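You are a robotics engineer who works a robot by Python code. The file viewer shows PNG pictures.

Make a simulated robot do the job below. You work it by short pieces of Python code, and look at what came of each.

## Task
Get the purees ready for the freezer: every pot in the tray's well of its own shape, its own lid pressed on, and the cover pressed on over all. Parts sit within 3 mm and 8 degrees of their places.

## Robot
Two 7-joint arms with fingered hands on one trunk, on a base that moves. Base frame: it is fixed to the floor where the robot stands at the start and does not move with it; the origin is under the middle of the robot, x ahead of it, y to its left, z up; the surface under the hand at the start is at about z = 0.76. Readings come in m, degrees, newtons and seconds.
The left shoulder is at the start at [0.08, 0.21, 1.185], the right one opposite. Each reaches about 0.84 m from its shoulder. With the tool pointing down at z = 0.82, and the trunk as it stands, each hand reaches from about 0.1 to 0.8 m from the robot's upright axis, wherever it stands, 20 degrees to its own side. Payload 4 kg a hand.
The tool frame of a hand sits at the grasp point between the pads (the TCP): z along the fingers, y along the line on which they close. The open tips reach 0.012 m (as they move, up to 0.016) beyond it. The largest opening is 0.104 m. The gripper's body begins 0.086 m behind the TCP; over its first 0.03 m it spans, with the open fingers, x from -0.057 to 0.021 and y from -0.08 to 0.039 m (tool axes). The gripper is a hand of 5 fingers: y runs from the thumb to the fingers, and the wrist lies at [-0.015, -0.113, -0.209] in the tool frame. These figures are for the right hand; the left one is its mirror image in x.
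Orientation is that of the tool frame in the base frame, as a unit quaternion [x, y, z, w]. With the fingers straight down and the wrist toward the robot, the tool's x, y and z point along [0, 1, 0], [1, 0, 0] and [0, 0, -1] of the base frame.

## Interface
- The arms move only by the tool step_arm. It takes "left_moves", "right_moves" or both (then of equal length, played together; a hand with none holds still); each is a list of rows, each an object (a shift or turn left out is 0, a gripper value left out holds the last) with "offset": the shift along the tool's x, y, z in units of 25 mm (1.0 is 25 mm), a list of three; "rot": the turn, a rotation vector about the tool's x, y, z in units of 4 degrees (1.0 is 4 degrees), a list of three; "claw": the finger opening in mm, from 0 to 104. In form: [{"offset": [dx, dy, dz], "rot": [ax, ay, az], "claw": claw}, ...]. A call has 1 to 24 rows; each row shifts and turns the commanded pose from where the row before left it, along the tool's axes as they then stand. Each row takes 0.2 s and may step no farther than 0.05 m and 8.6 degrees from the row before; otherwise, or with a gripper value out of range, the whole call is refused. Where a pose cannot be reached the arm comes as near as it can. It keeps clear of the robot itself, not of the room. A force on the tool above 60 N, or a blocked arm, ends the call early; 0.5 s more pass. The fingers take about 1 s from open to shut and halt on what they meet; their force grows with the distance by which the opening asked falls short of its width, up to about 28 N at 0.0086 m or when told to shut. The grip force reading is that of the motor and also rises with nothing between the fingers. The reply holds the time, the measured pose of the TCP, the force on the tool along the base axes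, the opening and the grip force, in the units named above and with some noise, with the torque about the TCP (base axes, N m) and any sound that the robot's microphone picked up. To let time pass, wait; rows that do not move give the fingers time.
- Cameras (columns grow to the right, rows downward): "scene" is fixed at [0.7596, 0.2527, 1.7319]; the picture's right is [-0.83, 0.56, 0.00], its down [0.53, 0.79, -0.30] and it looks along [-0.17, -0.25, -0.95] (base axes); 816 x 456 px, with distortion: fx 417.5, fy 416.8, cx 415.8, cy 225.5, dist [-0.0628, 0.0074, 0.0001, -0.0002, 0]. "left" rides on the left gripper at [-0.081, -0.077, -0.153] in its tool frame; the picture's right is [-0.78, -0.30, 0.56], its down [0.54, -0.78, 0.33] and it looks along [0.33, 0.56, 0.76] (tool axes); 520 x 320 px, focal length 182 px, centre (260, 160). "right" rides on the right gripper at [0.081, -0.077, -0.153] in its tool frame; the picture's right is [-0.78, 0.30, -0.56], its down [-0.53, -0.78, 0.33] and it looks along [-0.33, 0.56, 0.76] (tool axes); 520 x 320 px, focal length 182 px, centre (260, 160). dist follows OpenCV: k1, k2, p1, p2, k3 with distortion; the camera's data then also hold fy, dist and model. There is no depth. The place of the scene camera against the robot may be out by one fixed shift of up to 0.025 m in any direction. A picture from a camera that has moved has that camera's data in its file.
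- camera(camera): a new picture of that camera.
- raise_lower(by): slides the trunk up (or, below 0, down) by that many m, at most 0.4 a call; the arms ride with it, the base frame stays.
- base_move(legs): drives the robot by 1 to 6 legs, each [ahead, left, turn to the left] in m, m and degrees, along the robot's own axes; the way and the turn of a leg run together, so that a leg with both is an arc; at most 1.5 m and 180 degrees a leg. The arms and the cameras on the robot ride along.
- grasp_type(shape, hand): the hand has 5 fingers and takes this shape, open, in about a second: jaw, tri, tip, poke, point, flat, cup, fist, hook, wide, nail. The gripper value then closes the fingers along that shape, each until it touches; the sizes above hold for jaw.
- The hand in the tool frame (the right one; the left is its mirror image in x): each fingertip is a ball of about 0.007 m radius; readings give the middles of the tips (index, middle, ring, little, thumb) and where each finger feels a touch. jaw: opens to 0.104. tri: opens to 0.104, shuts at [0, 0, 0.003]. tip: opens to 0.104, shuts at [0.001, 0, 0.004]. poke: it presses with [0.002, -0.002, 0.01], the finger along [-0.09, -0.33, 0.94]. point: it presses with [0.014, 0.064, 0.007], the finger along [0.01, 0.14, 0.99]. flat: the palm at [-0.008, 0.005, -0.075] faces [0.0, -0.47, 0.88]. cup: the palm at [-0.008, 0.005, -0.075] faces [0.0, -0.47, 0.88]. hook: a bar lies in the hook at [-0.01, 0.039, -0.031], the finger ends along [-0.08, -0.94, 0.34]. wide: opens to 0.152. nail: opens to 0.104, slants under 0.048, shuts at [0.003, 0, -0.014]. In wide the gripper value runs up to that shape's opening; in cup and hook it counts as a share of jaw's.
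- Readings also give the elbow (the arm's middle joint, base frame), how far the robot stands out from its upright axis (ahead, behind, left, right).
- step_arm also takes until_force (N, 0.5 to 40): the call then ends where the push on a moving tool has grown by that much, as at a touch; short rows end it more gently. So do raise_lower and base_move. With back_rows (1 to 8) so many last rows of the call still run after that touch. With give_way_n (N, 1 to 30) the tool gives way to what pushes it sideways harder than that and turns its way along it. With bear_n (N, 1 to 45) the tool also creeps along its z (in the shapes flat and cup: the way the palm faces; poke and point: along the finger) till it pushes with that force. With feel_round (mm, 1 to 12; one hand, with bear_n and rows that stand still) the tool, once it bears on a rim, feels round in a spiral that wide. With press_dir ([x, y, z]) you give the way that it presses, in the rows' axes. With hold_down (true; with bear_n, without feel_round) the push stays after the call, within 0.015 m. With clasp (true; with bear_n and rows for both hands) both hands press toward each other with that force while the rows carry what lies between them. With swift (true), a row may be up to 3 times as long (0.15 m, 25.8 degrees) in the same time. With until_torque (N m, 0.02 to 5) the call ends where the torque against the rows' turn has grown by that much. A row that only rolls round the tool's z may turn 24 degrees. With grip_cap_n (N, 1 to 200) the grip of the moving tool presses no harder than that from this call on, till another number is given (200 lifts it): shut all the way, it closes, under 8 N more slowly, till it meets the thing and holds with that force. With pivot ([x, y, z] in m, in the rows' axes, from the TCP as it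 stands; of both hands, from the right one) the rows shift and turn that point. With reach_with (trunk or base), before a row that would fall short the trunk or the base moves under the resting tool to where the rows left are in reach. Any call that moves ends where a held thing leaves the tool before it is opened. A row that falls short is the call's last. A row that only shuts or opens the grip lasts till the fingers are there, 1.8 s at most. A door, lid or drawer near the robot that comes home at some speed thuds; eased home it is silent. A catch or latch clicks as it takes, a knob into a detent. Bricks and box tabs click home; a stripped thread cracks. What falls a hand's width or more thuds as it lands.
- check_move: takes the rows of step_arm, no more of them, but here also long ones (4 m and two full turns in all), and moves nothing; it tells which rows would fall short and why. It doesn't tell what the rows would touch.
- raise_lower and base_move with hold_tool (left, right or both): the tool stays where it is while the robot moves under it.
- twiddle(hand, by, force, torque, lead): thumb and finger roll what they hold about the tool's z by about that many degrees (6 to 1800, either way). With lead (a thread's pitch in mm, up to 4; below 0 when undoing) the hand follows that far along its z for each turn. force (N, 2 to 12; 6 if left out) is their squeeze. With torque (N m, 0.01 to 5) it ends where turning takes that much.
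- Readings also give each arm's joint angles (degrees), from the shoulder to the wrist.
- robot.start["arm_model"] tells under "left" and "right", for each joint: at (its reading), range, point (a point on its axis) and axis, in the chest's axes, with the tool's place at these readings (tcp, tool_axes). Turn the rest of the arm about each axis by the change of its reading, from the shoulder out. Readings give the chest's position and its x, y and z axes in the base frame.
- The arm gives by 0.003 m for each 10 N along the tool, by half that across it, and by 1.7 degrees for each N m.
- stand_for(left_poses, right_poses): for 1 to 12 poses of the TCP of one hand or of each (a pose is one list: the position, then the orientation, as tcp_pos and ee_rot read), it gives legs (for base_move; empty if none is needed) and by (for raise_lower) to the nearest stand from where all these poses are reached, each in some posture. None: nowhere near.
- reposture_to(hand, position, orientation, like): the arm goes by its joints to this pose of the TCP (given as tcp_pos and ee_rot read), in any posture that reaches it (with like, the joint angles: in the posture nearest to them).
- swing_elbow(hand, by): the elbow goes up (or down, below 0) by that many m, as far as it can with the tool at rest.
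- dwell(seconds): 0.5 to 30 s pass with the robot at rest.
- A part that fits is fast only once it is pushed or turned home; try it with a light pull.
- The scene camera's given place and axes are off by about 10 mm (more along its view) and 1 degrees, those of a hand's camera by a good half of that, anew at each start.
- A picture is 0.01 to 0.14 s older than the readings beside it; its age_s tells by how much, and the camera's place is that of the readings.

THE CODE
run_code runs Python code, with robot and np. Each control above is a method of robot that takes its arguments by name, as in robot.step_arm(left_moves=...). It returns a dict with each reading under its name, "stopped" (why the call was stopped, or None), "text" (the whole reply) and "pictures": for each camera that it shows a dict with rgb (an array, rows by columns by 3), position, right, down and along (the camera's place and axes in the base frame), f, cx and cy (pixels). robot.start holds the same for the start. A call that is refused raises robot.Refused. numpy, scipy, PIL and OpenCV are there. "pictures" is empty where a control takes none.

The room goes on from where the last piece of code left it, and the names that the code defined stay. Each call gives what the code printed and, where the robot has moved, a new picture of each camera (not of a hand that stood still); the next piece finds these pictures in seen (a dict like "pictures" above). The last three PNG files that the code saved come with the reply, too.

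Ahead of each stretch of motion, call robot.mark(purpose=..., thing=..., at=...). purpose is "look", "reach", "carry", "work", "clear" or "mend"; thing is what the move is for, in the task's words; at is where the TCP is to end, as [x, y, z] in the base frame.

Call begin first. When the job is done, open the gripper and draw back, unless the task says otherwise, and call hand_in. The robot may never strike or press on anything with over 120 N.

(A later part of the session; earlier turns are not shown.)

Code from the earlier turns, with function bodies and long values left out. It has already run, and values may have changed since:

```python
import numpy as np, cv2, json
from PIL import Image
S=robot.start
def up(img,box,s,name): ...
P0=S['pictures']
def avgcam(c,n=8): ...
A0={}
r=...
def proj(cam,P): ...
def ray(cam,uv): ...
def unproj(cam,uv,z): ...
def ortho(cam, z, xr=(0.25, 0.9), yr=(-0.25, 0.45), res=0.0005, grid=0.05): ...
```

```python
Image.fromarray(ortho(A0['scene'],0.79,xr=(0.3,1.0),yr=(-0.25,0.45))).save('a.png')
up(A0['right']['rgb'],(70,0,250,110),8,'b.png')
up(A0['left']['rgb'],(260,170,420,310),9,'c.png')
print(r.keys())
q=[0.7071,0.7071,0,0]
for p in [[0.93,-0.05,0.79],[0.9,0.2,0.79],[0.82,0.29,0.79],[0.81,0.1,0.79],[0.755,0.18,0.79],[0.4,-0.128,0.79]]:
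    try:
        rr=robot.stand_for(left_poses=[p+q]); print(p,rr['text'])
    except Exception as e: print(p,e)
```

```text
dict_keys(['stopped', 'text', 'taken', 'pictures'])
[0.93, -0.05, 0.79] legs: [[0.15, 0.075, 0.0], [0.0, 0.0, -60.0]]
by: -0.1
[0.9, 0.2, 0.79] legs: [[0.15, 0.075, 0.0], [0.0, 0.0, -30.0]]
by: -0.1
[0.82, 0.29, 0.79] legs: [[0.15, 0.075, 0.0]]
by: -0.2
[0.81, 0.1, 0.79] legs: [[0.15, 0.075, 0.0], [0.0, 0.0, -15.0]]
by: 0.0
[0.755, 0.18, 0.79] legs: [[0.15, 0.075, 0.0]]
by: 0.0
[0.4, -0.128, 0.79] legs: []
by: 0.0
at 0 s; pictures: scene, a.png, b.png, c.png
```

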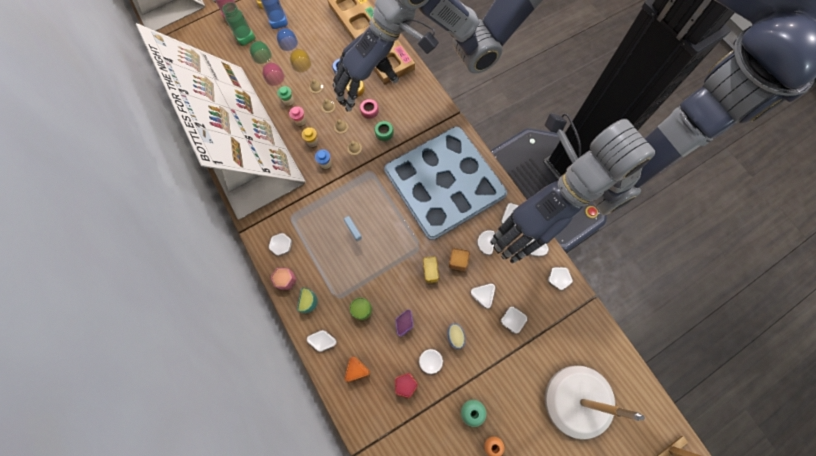

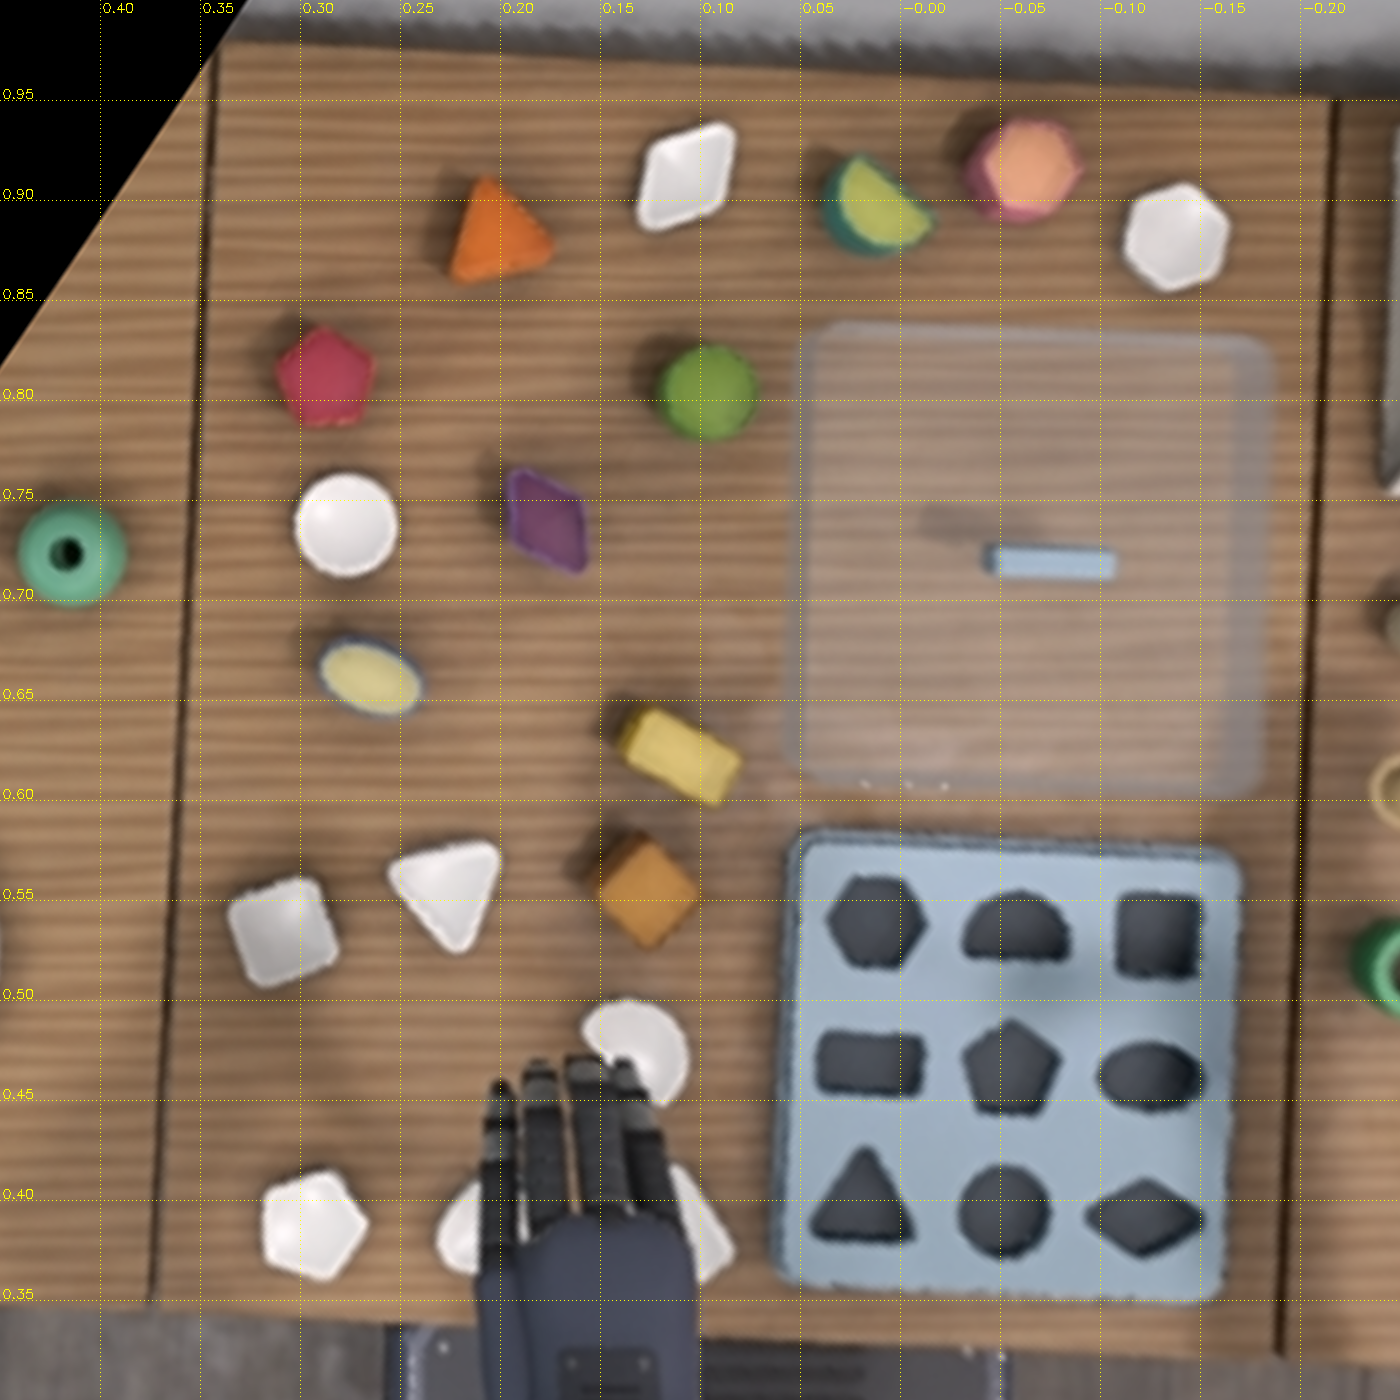

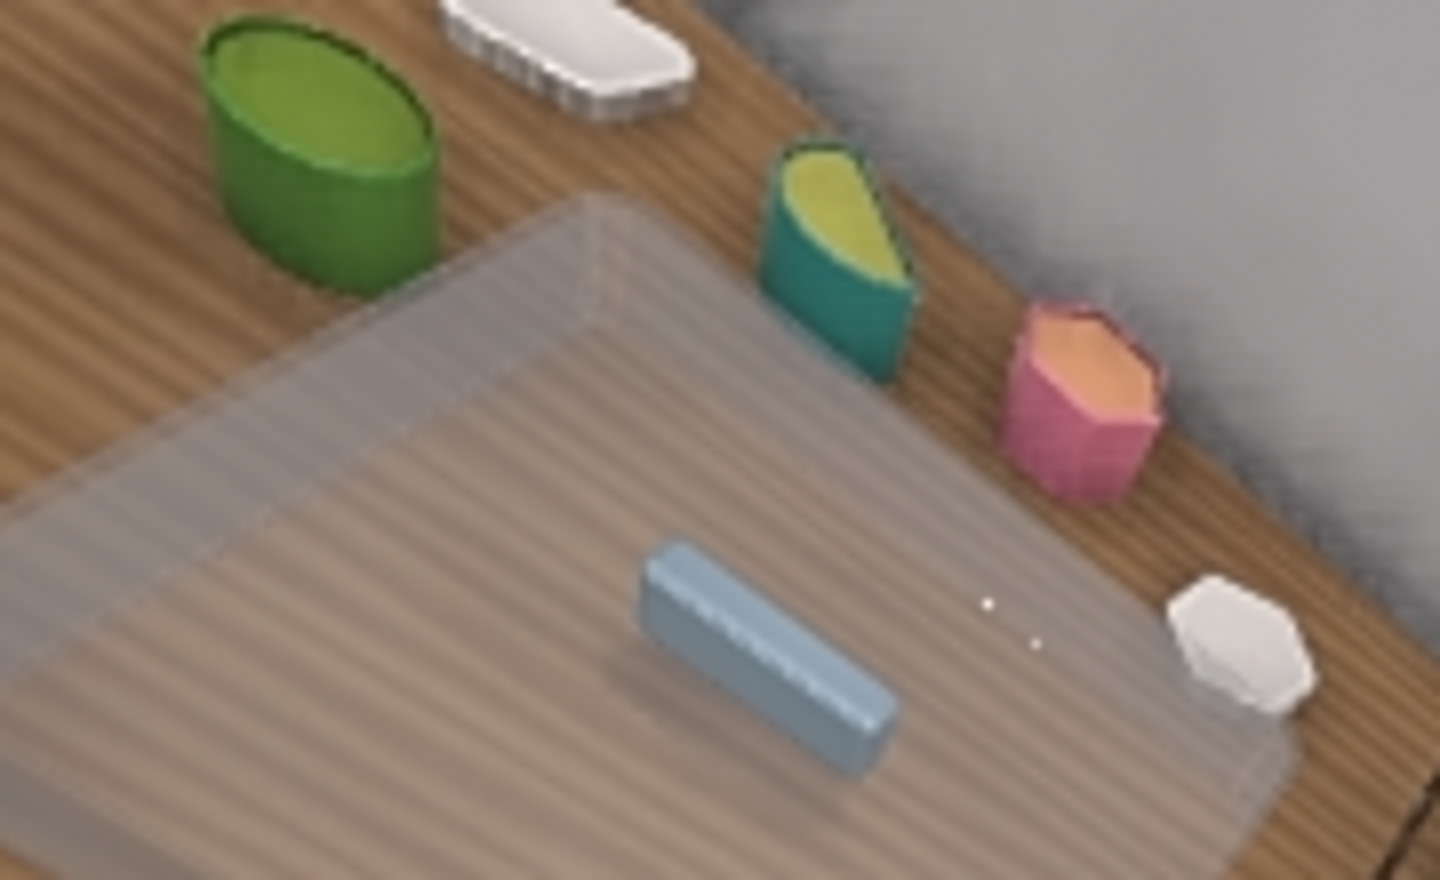

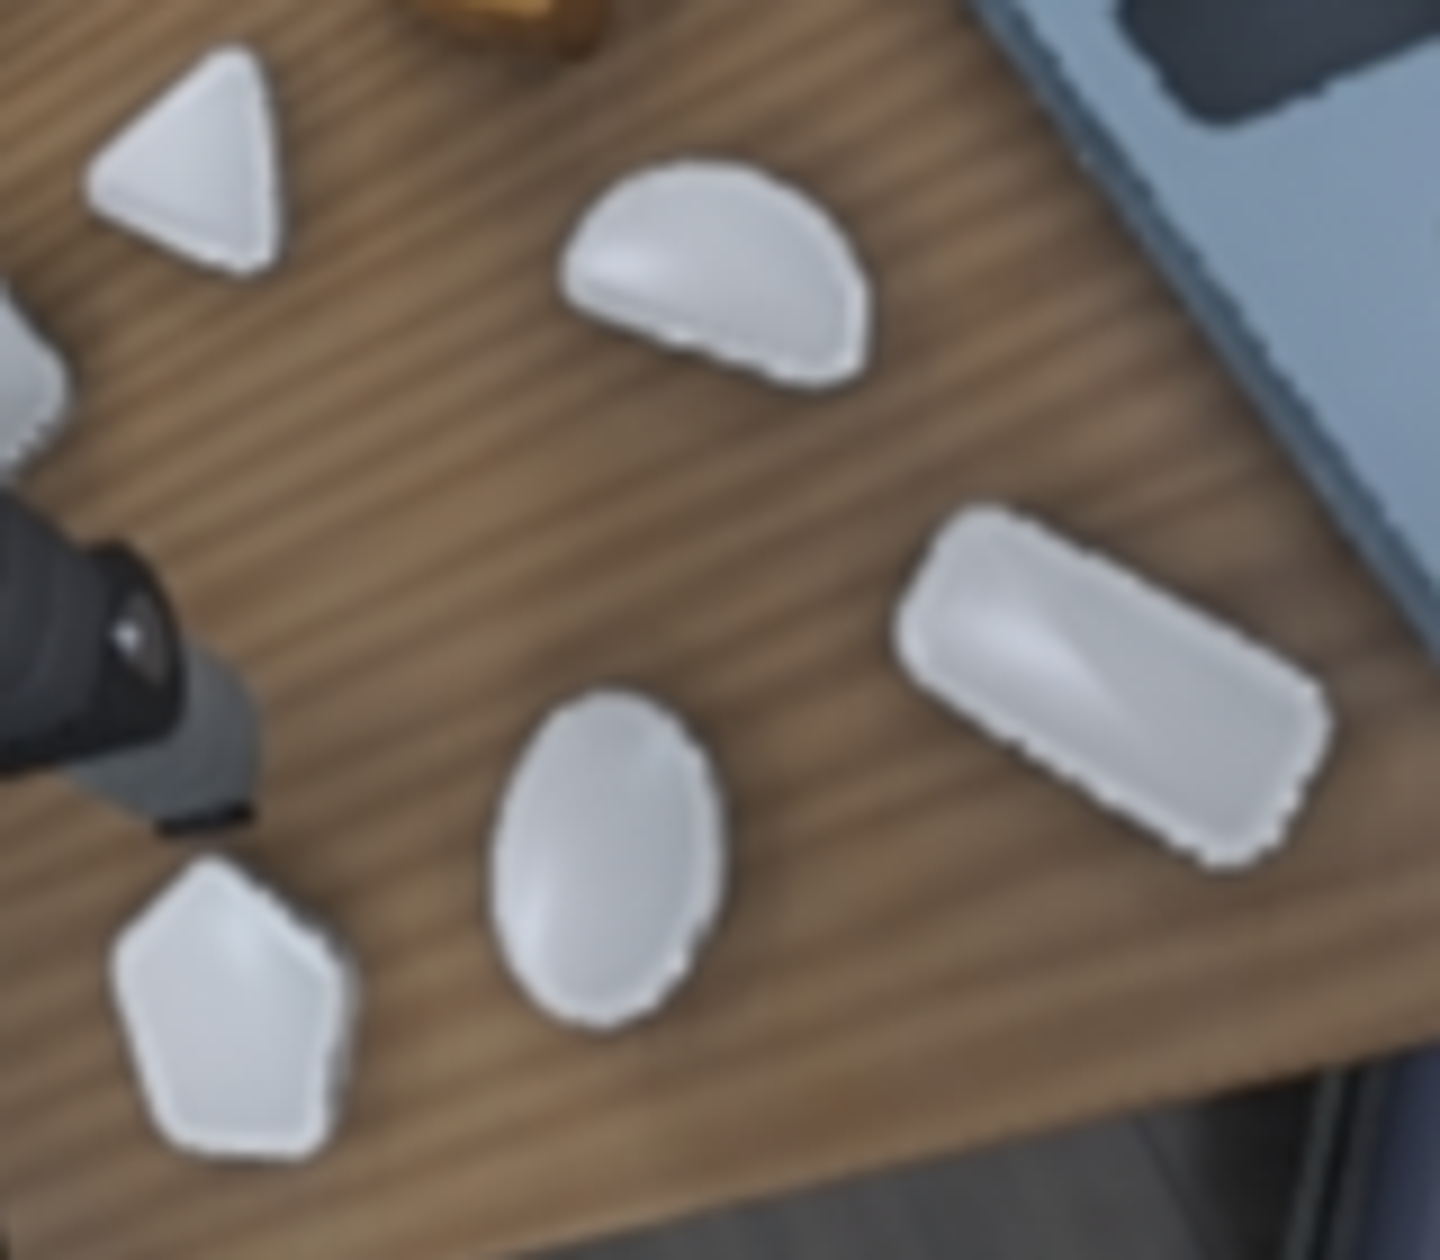

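```python
from scipy.spatial.transform import Rotation as Rot
R0=np.array([[0,1,0],[1,0,0],[0,0,-1.]])  # columns: tool axes
def Rz(d): return Rot.from_euler('z',d,degrees=True).as_matrix()
def Ryaw(d): return Rz(d)@R0
def pose(p,yaw): return [float(v) for v in p]+[float(v) for v in Rot.from_matrix(Ryaw(yaw)).as_quat()]
for p in [[0.70,0.18,0.79],[0.73,0.18,0.79],[0.85,0.2,0.79],[0.93,0.2,0.79],[0.93,-0.05,0.85],[0.96,0.0,0.95],[1.0,0.2,0.95],[1.1,0.2,0.95]]:
    try:
        rr=robot.stand_for(left_poses=[pose(p,0)]); print(p,rr['text'].replace('\n',' '))
    except Exception as e: print(p,e)
print('both')
for ps in [[pose([0.9,0.2,0.79],10),pose([0.405,0.02,0.79],0)],[pose([0.925,-0.05,0.79],-30),pose([0.55,0.02,0.79],0)],[pose([0.91,0.01,0.79],-45),pose([0.547,-0.055,0.79],180)]]:
    rr=robot.stand_for(left_poses=ps); print('L',rr['text'].replace('\n',' '))
    rr=robot.stand_for(right_poses=ps); print('R',rr['text'].replace('\n',' '))
up(P0['scene']['rgb'],(440,0,816,300),4,'a.png')
```

```text
[0.7, 0.18, 0.79] legs: [[0.075, 0.0, 0.0]] by: 0.0
[0.73, 0.18, 0.79] legs: [[0.075, 0.0, 0.0]] by: -0.1
[0.85, 0.2, 0.79] legs: [[0.15, 0.075, 0.0], [0.0, 0.0, -15.0]] by: -0.1
[0.93, 0.2, 0.79] legs: [[0.15, 0.075, 0.0], [0.0, 0.0, -30.0]] by: -0.2
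[0.93, -0.05, 0.85] legs: [[0.15, 0.075, 0.0], [0.0, 0.0, -60.0]] by: -0.1
[0.96, 0.0, 0.95] legs: [[0.15, 0.075, 0.0], [0.0, 0.0, -60.0]] by: 0.0
[1.0, 0.2, 0.95] legs: [[0.15, 0.075, 0.0], [0.0, 0.0, -60.0]] by: 0.0
[1.1, 0.2, 0.95] legs: None by: None
both
L legs: [[0.15, 0.075, 0.0], [0.0, 0.0, -30.0]] by: -0.1
R legs: [[0.15, 0.075, 0.0], [0.0, 0.0, 60.0]] by: 0.0
L legs: [[0.15, 0.075, 0.0], [0.0, 0.0, -60.0]] by: 0.0
R legs: [[0.15, 0.075, 0.0], [0.0, 0.0, 60.0]] by: 0.0
L legs: [[0.15, 0.075, 0.0], [0.0, 0.0, -60.0]] by: -0.1
R legs: [[0.15, 0.075, 0.0], [0.0, 0.0, 60.0]] by: 0.0
at 0 s; pictures: scene, a.png
```

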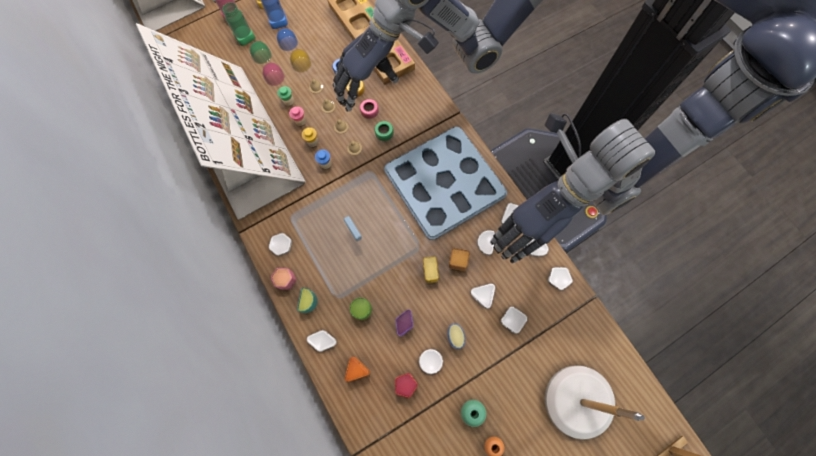

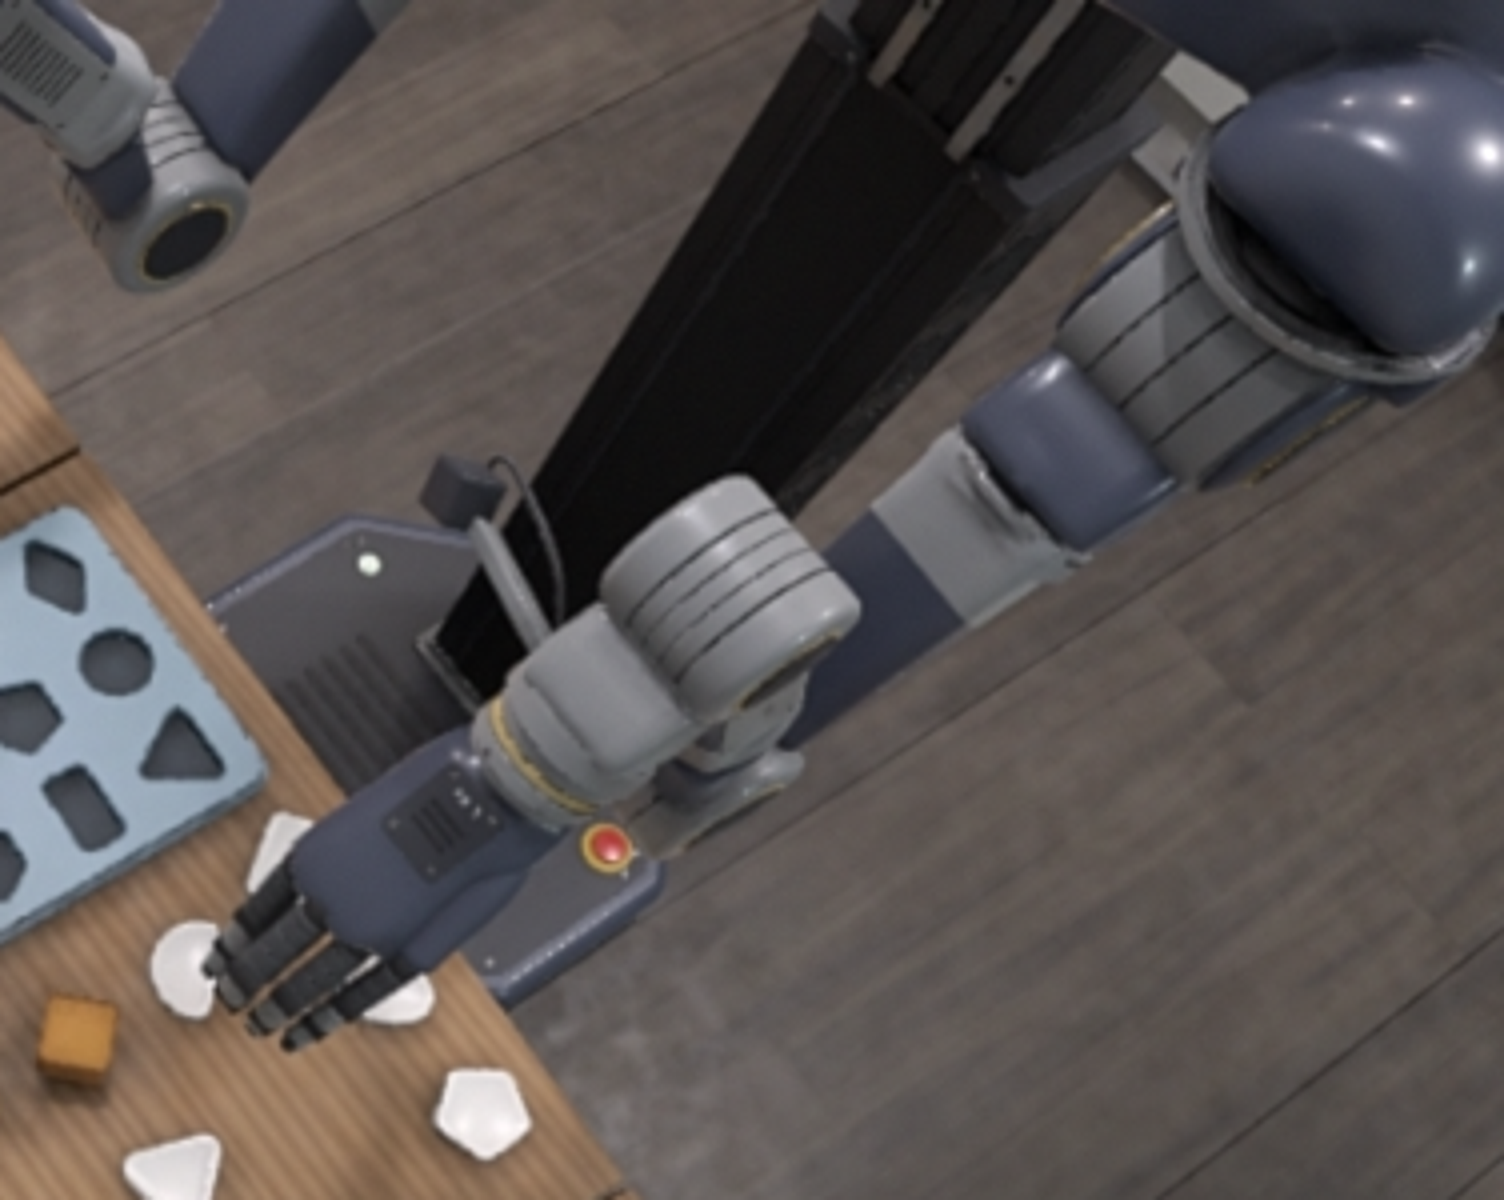

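```python
src=r'''
import numpy as np, cv2
from PIL import Image, ImageDraw
from scipy.spatial.transform import Rotation as Rot
from scipy.ndimage import map_coordinates, gaussian_filter1d
from scipy.optimize import least_squares
NAMES=['hex','half','sq','rect','pent','oval','tri','circ','dia']
WIDX={'hex':(1,1),'half':(1,0),'sq':(1,-1),'rect':(0,1),'pent':(0,0),'oval':(0,-1),'tri':(-1,1),'circ':(-1,0),'dia':(-1,-1)}
SYM={'hex':60,'half':360,'sq':90,'rect':180,'pent':72,'oval':180,'tri':120,'circ':1,'dia':180}
def R2(d):
    a=np.radians(d);return np.array([[np.cos(a),-np.sin(a)],[np.sin(a),np.cos(a)]])
def roundpoly(V,r,m=4):
    V=np.asarray(V,float);n=len(V);E=np.roll(V,-1,0)-V
    ang=np.arctan2(-E[:,0],E[:,1]);a0=np.roll(ang,1);da=(ang-a0)%(2*np.pi)
    t=a0[:,None]+da[:,None]*np.linspace(0,1,m+1)[None]
    return (V[:,None,:]+r*np.stack([np.cos(t),np.sin(t)],-1)).reshape(-1,2)
def outline(name,G,off=0.):
    """outline in mm, ccw. G[name+'_a'] etc. are sizes of the pot; r its corner radius"""
    a=G[name+'_a'];b=G.get(name+'_b');r=G.get(name+'_r',G['r'])
    if name in('hex','pent','tri'):
        n={'hex':6,'pent':5,'tri':3}[name];R=(a-r)/np.cos(np.pi/n);t=np.pi+np.pi/n+np.arange(n)*2*np.pi/n
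        return roundpoly(R*np.stack([np.cos(t),np.sin(t)],-1),r+off)
    if name in('sq','rect','tray','cover','handle'):
        b=a if b is None else b
        return roundpoly([[a-r,b-r],[r-a,b-r],[r-a,r-b],[a-r,r-b]],r+off)
    if name=='dia':
        return roundpoly([[a-r,0],[0,b-r],[r-a,0],[0,r-b]],r+off)
    if name in('circ','oval'):
        b=a if b is None else b;t=np.arange(40)*2*np.pi/40
        n=np.stack([b*np.cos(t),a*np.sin(t)],-1);n/=np.linalg.norm(n,axis=1)[:,None]
        return np.stack([a*np.cos(t),b*np.sin(t)],-1)+n*off
    if name=='half':
        # depth 2a, disc radius b, origin mid-depth
        Rr=b-r;c=a-b;t0=np.arccos(np.clip((-(a-r)-c)/Rr,-1,1));t=np.linspace(-t0,t0,25)
        n=np.stack([np.cos(t),np.sin(t)],-1);core=np.array([c,0])+Rr*n;arc=core+(r+off)*n
        t1=np.linspace(t0,np.pi,5)[1:];n1=np.stack([np.cos(t1),np.sin(t1)],-1)
        c1=core[-1]+(r+off)*n1
        return np.vstack([arc,c1,(c1*[1,-1])[::-1]])
def camfix(cam,d):
    """d: shift (mm) and turn (deg) in the camera's own axes"""
    M=np.stack([cam['right'],cam['down'],cam['along']],1);u,s,vt=np.linalg.svd(M);M=u@vt
    c=dict(cam);c['position']=cam['position']+M@np.asarray(d[:3])*1e-3
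    M2=M@Rot.from_rotvec(np.radians(d[3:6])).as_matrix()
    c['right'],c['down'],c['along']=M2.T
    if len(d)>6: c['cx']=cam['cx']+d[6];c['cy']=cam['cy']+d[6]
    return c
def proj(cam,P):
    d=np.asarray(P,float)-cam['position']
    z=d@cam['along'];x=d@cam['right']/z;y=d@cam['down']/z
    if 'dist' in cam:
        k1,k2,p1,p2,k3=cam['dist'];r2=x*x+y*y
        s=1+k1*r2+k2*r2*r2+k3*r2**3
        x,y=x*s+2*p1*x*y+p2*(r2+2*x*x), y*s+p1*(r2+2*y*y)+2*p2*x*y
    return np.stack([cam['f']*x+cam['cx'],cam.get('fy',cam['f'])*y+cam['cy']],-1)
def prism(o,x,y,yaw,zs):
    p=(o@R2(yaw).T+[x,y])*1e-3
    return np.vstack([np.c_[p,np.full(len(p),z*1e-3)] for z in zs])
def hull_samples(cam,P,step=1.5):
    """samples on the silhouette of the convex set P: i,j,t,uv,normal"""
    uv=proj(cam,P);h=cv2.convexHull(uv.astype(np.float32),returnPoints=False)[:,0]
    a=uv[h];b=np.roll(a,-1,0);L=np.linalg.norm(b-a,axis=1);cs=np.r_[0,np.cumsum(L)]
    s=np.arange(step/2,cs[-1],step);k=np.searchsorted(cs,s,side='right')-1;t=(s-cs[k])/L[k]
    i=h[k];j=np.roll(h,-1)[k];e=(b-a)[k]/L[k][:,None];n=np.c_[e[:,1],-e[:,0]]
    p=proj(cam,P[i]*(1-t[:,None])+P[j]*t[:,None])
    if np.mean(np.sum(n*(p-a.mean(0)),1))<0:n=-n
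    return i,j,t,p,n
def profiles(img,p,n,w,ds=0.25):
    s=np.arange(-w,w+1e-6,ds);Q=(p[:,None,:]+n[:,None,:]*s[None,:,None]).astype(np.float32)
    return s,cv2.remap(img,Q[...,0],Q[...,1],cv2.INTER_CUBIC,borderMode=cv2.BORDER_REPLICATE)
def find_edges(img,p,n,w,mode,sig=None):
    """mode: 'dark' (inside darker), 'white', 'col', or a colour direction (outside minus inside)"""
    s,pr=profiles(img,p,n,w+3);g=gaussian_filter1d(pr,2.0,axis=1,order=1,mode='nearest')*4
    if isinstance(mode,str):
        if mode=='dark':m=g.mean(2)
        elif mode=='white':m=-(g@np.array([.2,.3,.5]))
        else:
            l=g.mean(2,keepdims=True);m=np.sqrt(((g-l)**2).sum(2)*2+0.25*l[...,0]**2)
    else:m=g@np.asarray(mode)
    sig=sig or w
    mw=m*np.exp(-.5*(s/sig)**2);mw[:,np.abs(s)>w]=-1e9
    loc=np.zeros_like(m,bool);loc[:,1:-1]=(m[:,1:-1]>=m[:,:-2])&(m[:,1:-1]>m[:,2:]);mw[~loc]=-1e9
    k=np.clip(mw.argmax(1),12,len(s)-13);r=np.arange(len(p))
    y0,y1,y2=m[r,k-1],m[r,k],m[r,k+1];den=y0-2*y1+y2
    d=s[k]+0.25*np.clip(np.where(np.abs(den)>1e-9,0.5*(y0-y2)/np.where(den==0,1,den),0),-1,1)
    st=np.where(mw.max(1)>-1e8,y1,0)
    return d,st,pr[r,k-8],pr[r,k+8]
def inside_hull(cam,P,uv,margin=0):
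    h=cv2.convexHull(proj(cam,P).astype(np.float32))
    return np.array([cv2.pointPolygonTest(h,(float(u),float(v)),True)>-margin for u,v in uv],bool)
def overlay(cam,items,box,s,name,pts=None):
    x0,y0,x1,y1=[int(v) for v in box];H,W=cam['rgb'].shape[:2]
    x0=max(x0,0);y0=max(y0,0);x1=min(x1,W);y1=min(y1,H)
    im=Image.fromarray(cam['rgb'][y0:y1,x0:x1]).resize(((x1-x0)*s,(y1-y0)*s),Image.BICUBIC);d=ImageDraw.Draw(im)
    f=lambda uv:[tuple(q) for q in (np.asarray(uv)-[x0,y0]+0.5)*s]
    for P,col in items:
        if np.min((P-cam['position'])@cam['along'])<0.02: continue
        q=f(proj(cam,P));d.line(q+q[:1],fill=col,width=1)
    if pts is not None and len(pts):
        for u,v in f(pts):d.ellipse([u-1,v-1,u+1,v+1],fill=(255,0,0))
    if name: im.save(name)
    return im
'''
open('lib.py','w').write(src);exec(src)
G=dict(r=2.,hex_a=21.,half_a=15.5,half_b=25.,sq_a=19.,rect_a=13.5,rect_b=25.,pent_a=20.,oval_a=16.,oval_b=26.,tri_a=15.5,circ_a=22.,dia_a=18.,dia_b=29.,
 zt=760.,hp=35.,hl=9.,ht=14.,dw=2.5,dl=3.,pitch=72.,tx=473.,ty=-56.,tyaw=-1.5)
ini={'pot':{'sq':(566,131,45),'rect':(634,114,-30),'oval':(673,266,-23),'dia':(753,180,-54),'circ':(815,101,0),'pent':(823,290,0),'tri':(892,205,10),'half':(912,14,135),'hex':(926,-55,-30+30)},
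     'lid':{'sq':(542,310,18),'tri':(566,228,-53),'half':(481,130,-45),'rect':(392,109,-60),'oval':(393,206,45),'pent':(391,296,-18),'circ':(750,279,0),'dia':(924,106,50),'hex':(897,-141,22)}}
for k in ini:
    for n,v in ini[k].items():
        for c,x in zip('xyw',v):G[f'{k}_{n}_{c}']=float(x)
for n in NAMES: G[f'well_{n}_u']=0.;G[f'well_{n}_v']=0.
for c in ['scene','left','right']:
    for i in range(6):G[f'{c}{i}']=0.
    for k in['pot','lid','well']:G[f'bias_{c}_{k}']=0.
G['pp']=-0.5
def wellpose(n,G):
    p=R2(G['tyaw'])@(np.array(WIDX[n])*G['pitch']+[G[f'well_{n}_u'],G[f'well_{n}_v']])
    return G['tx']+p[0],G['ty']+p[1],G['tyaw']
def model(k,n,G):
    if k=='well': return prism(outline(n,G,G['dw']),*wellpose(n,G),[G['zt']+G['ht']])
    x,y,w=[G[f'{k}_{n}_{c}'] for c in 'xyw']
    if k=='pot': return prism(outline(n,G,0),x,y,w,[G['zt']+G['hp'],G['zt']])
    if k=='lid': return prism(outline(n,G,G['dl']),x,y,w,[G['zt']+G['hl'],G['zt']])
def getcam(v,G):
    c=v['name'];return camfix(v,[G[f'{c}{i}'] for i in range(6)]+[G['pp']])
for c in A0:A0[c]['name']=c
# first guess of the scene camera: shift so that it agrees with the hand cameras
M=np.stack([A0['scene'][k] for k in('right','down','along')],1)
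d=M.T@np.array([12,0,0.]);
for i in range(3):G[f'scene{i}']=d[i]
def items(G,keys=None):
    it=[]
    for k in['well','pot','lid']:
        for n in NAMES:
            if keys is not None and (k,n) not in keys: continue
            P=model(k,n,G)
            if k=='well':it.append((P,(255,255,0)))
            else: it+= [(P[:len(P)//2],(0,255,255)),(P[len(P)//2:],(255,0,255))]
    return it
overlay(getcam(A0['scene'],G),items(G),(255,120,585,410),5,'a.png')
overlay(getcam(A0['left'],G),items(G),(210,0,520,310),5,'b.png')
overlay(getcam(A0['right'],G),items(G),(0,0,250,320),5,'c.png');
```

```text
at 0 s; pictures: a.png, b.png, c.png
```

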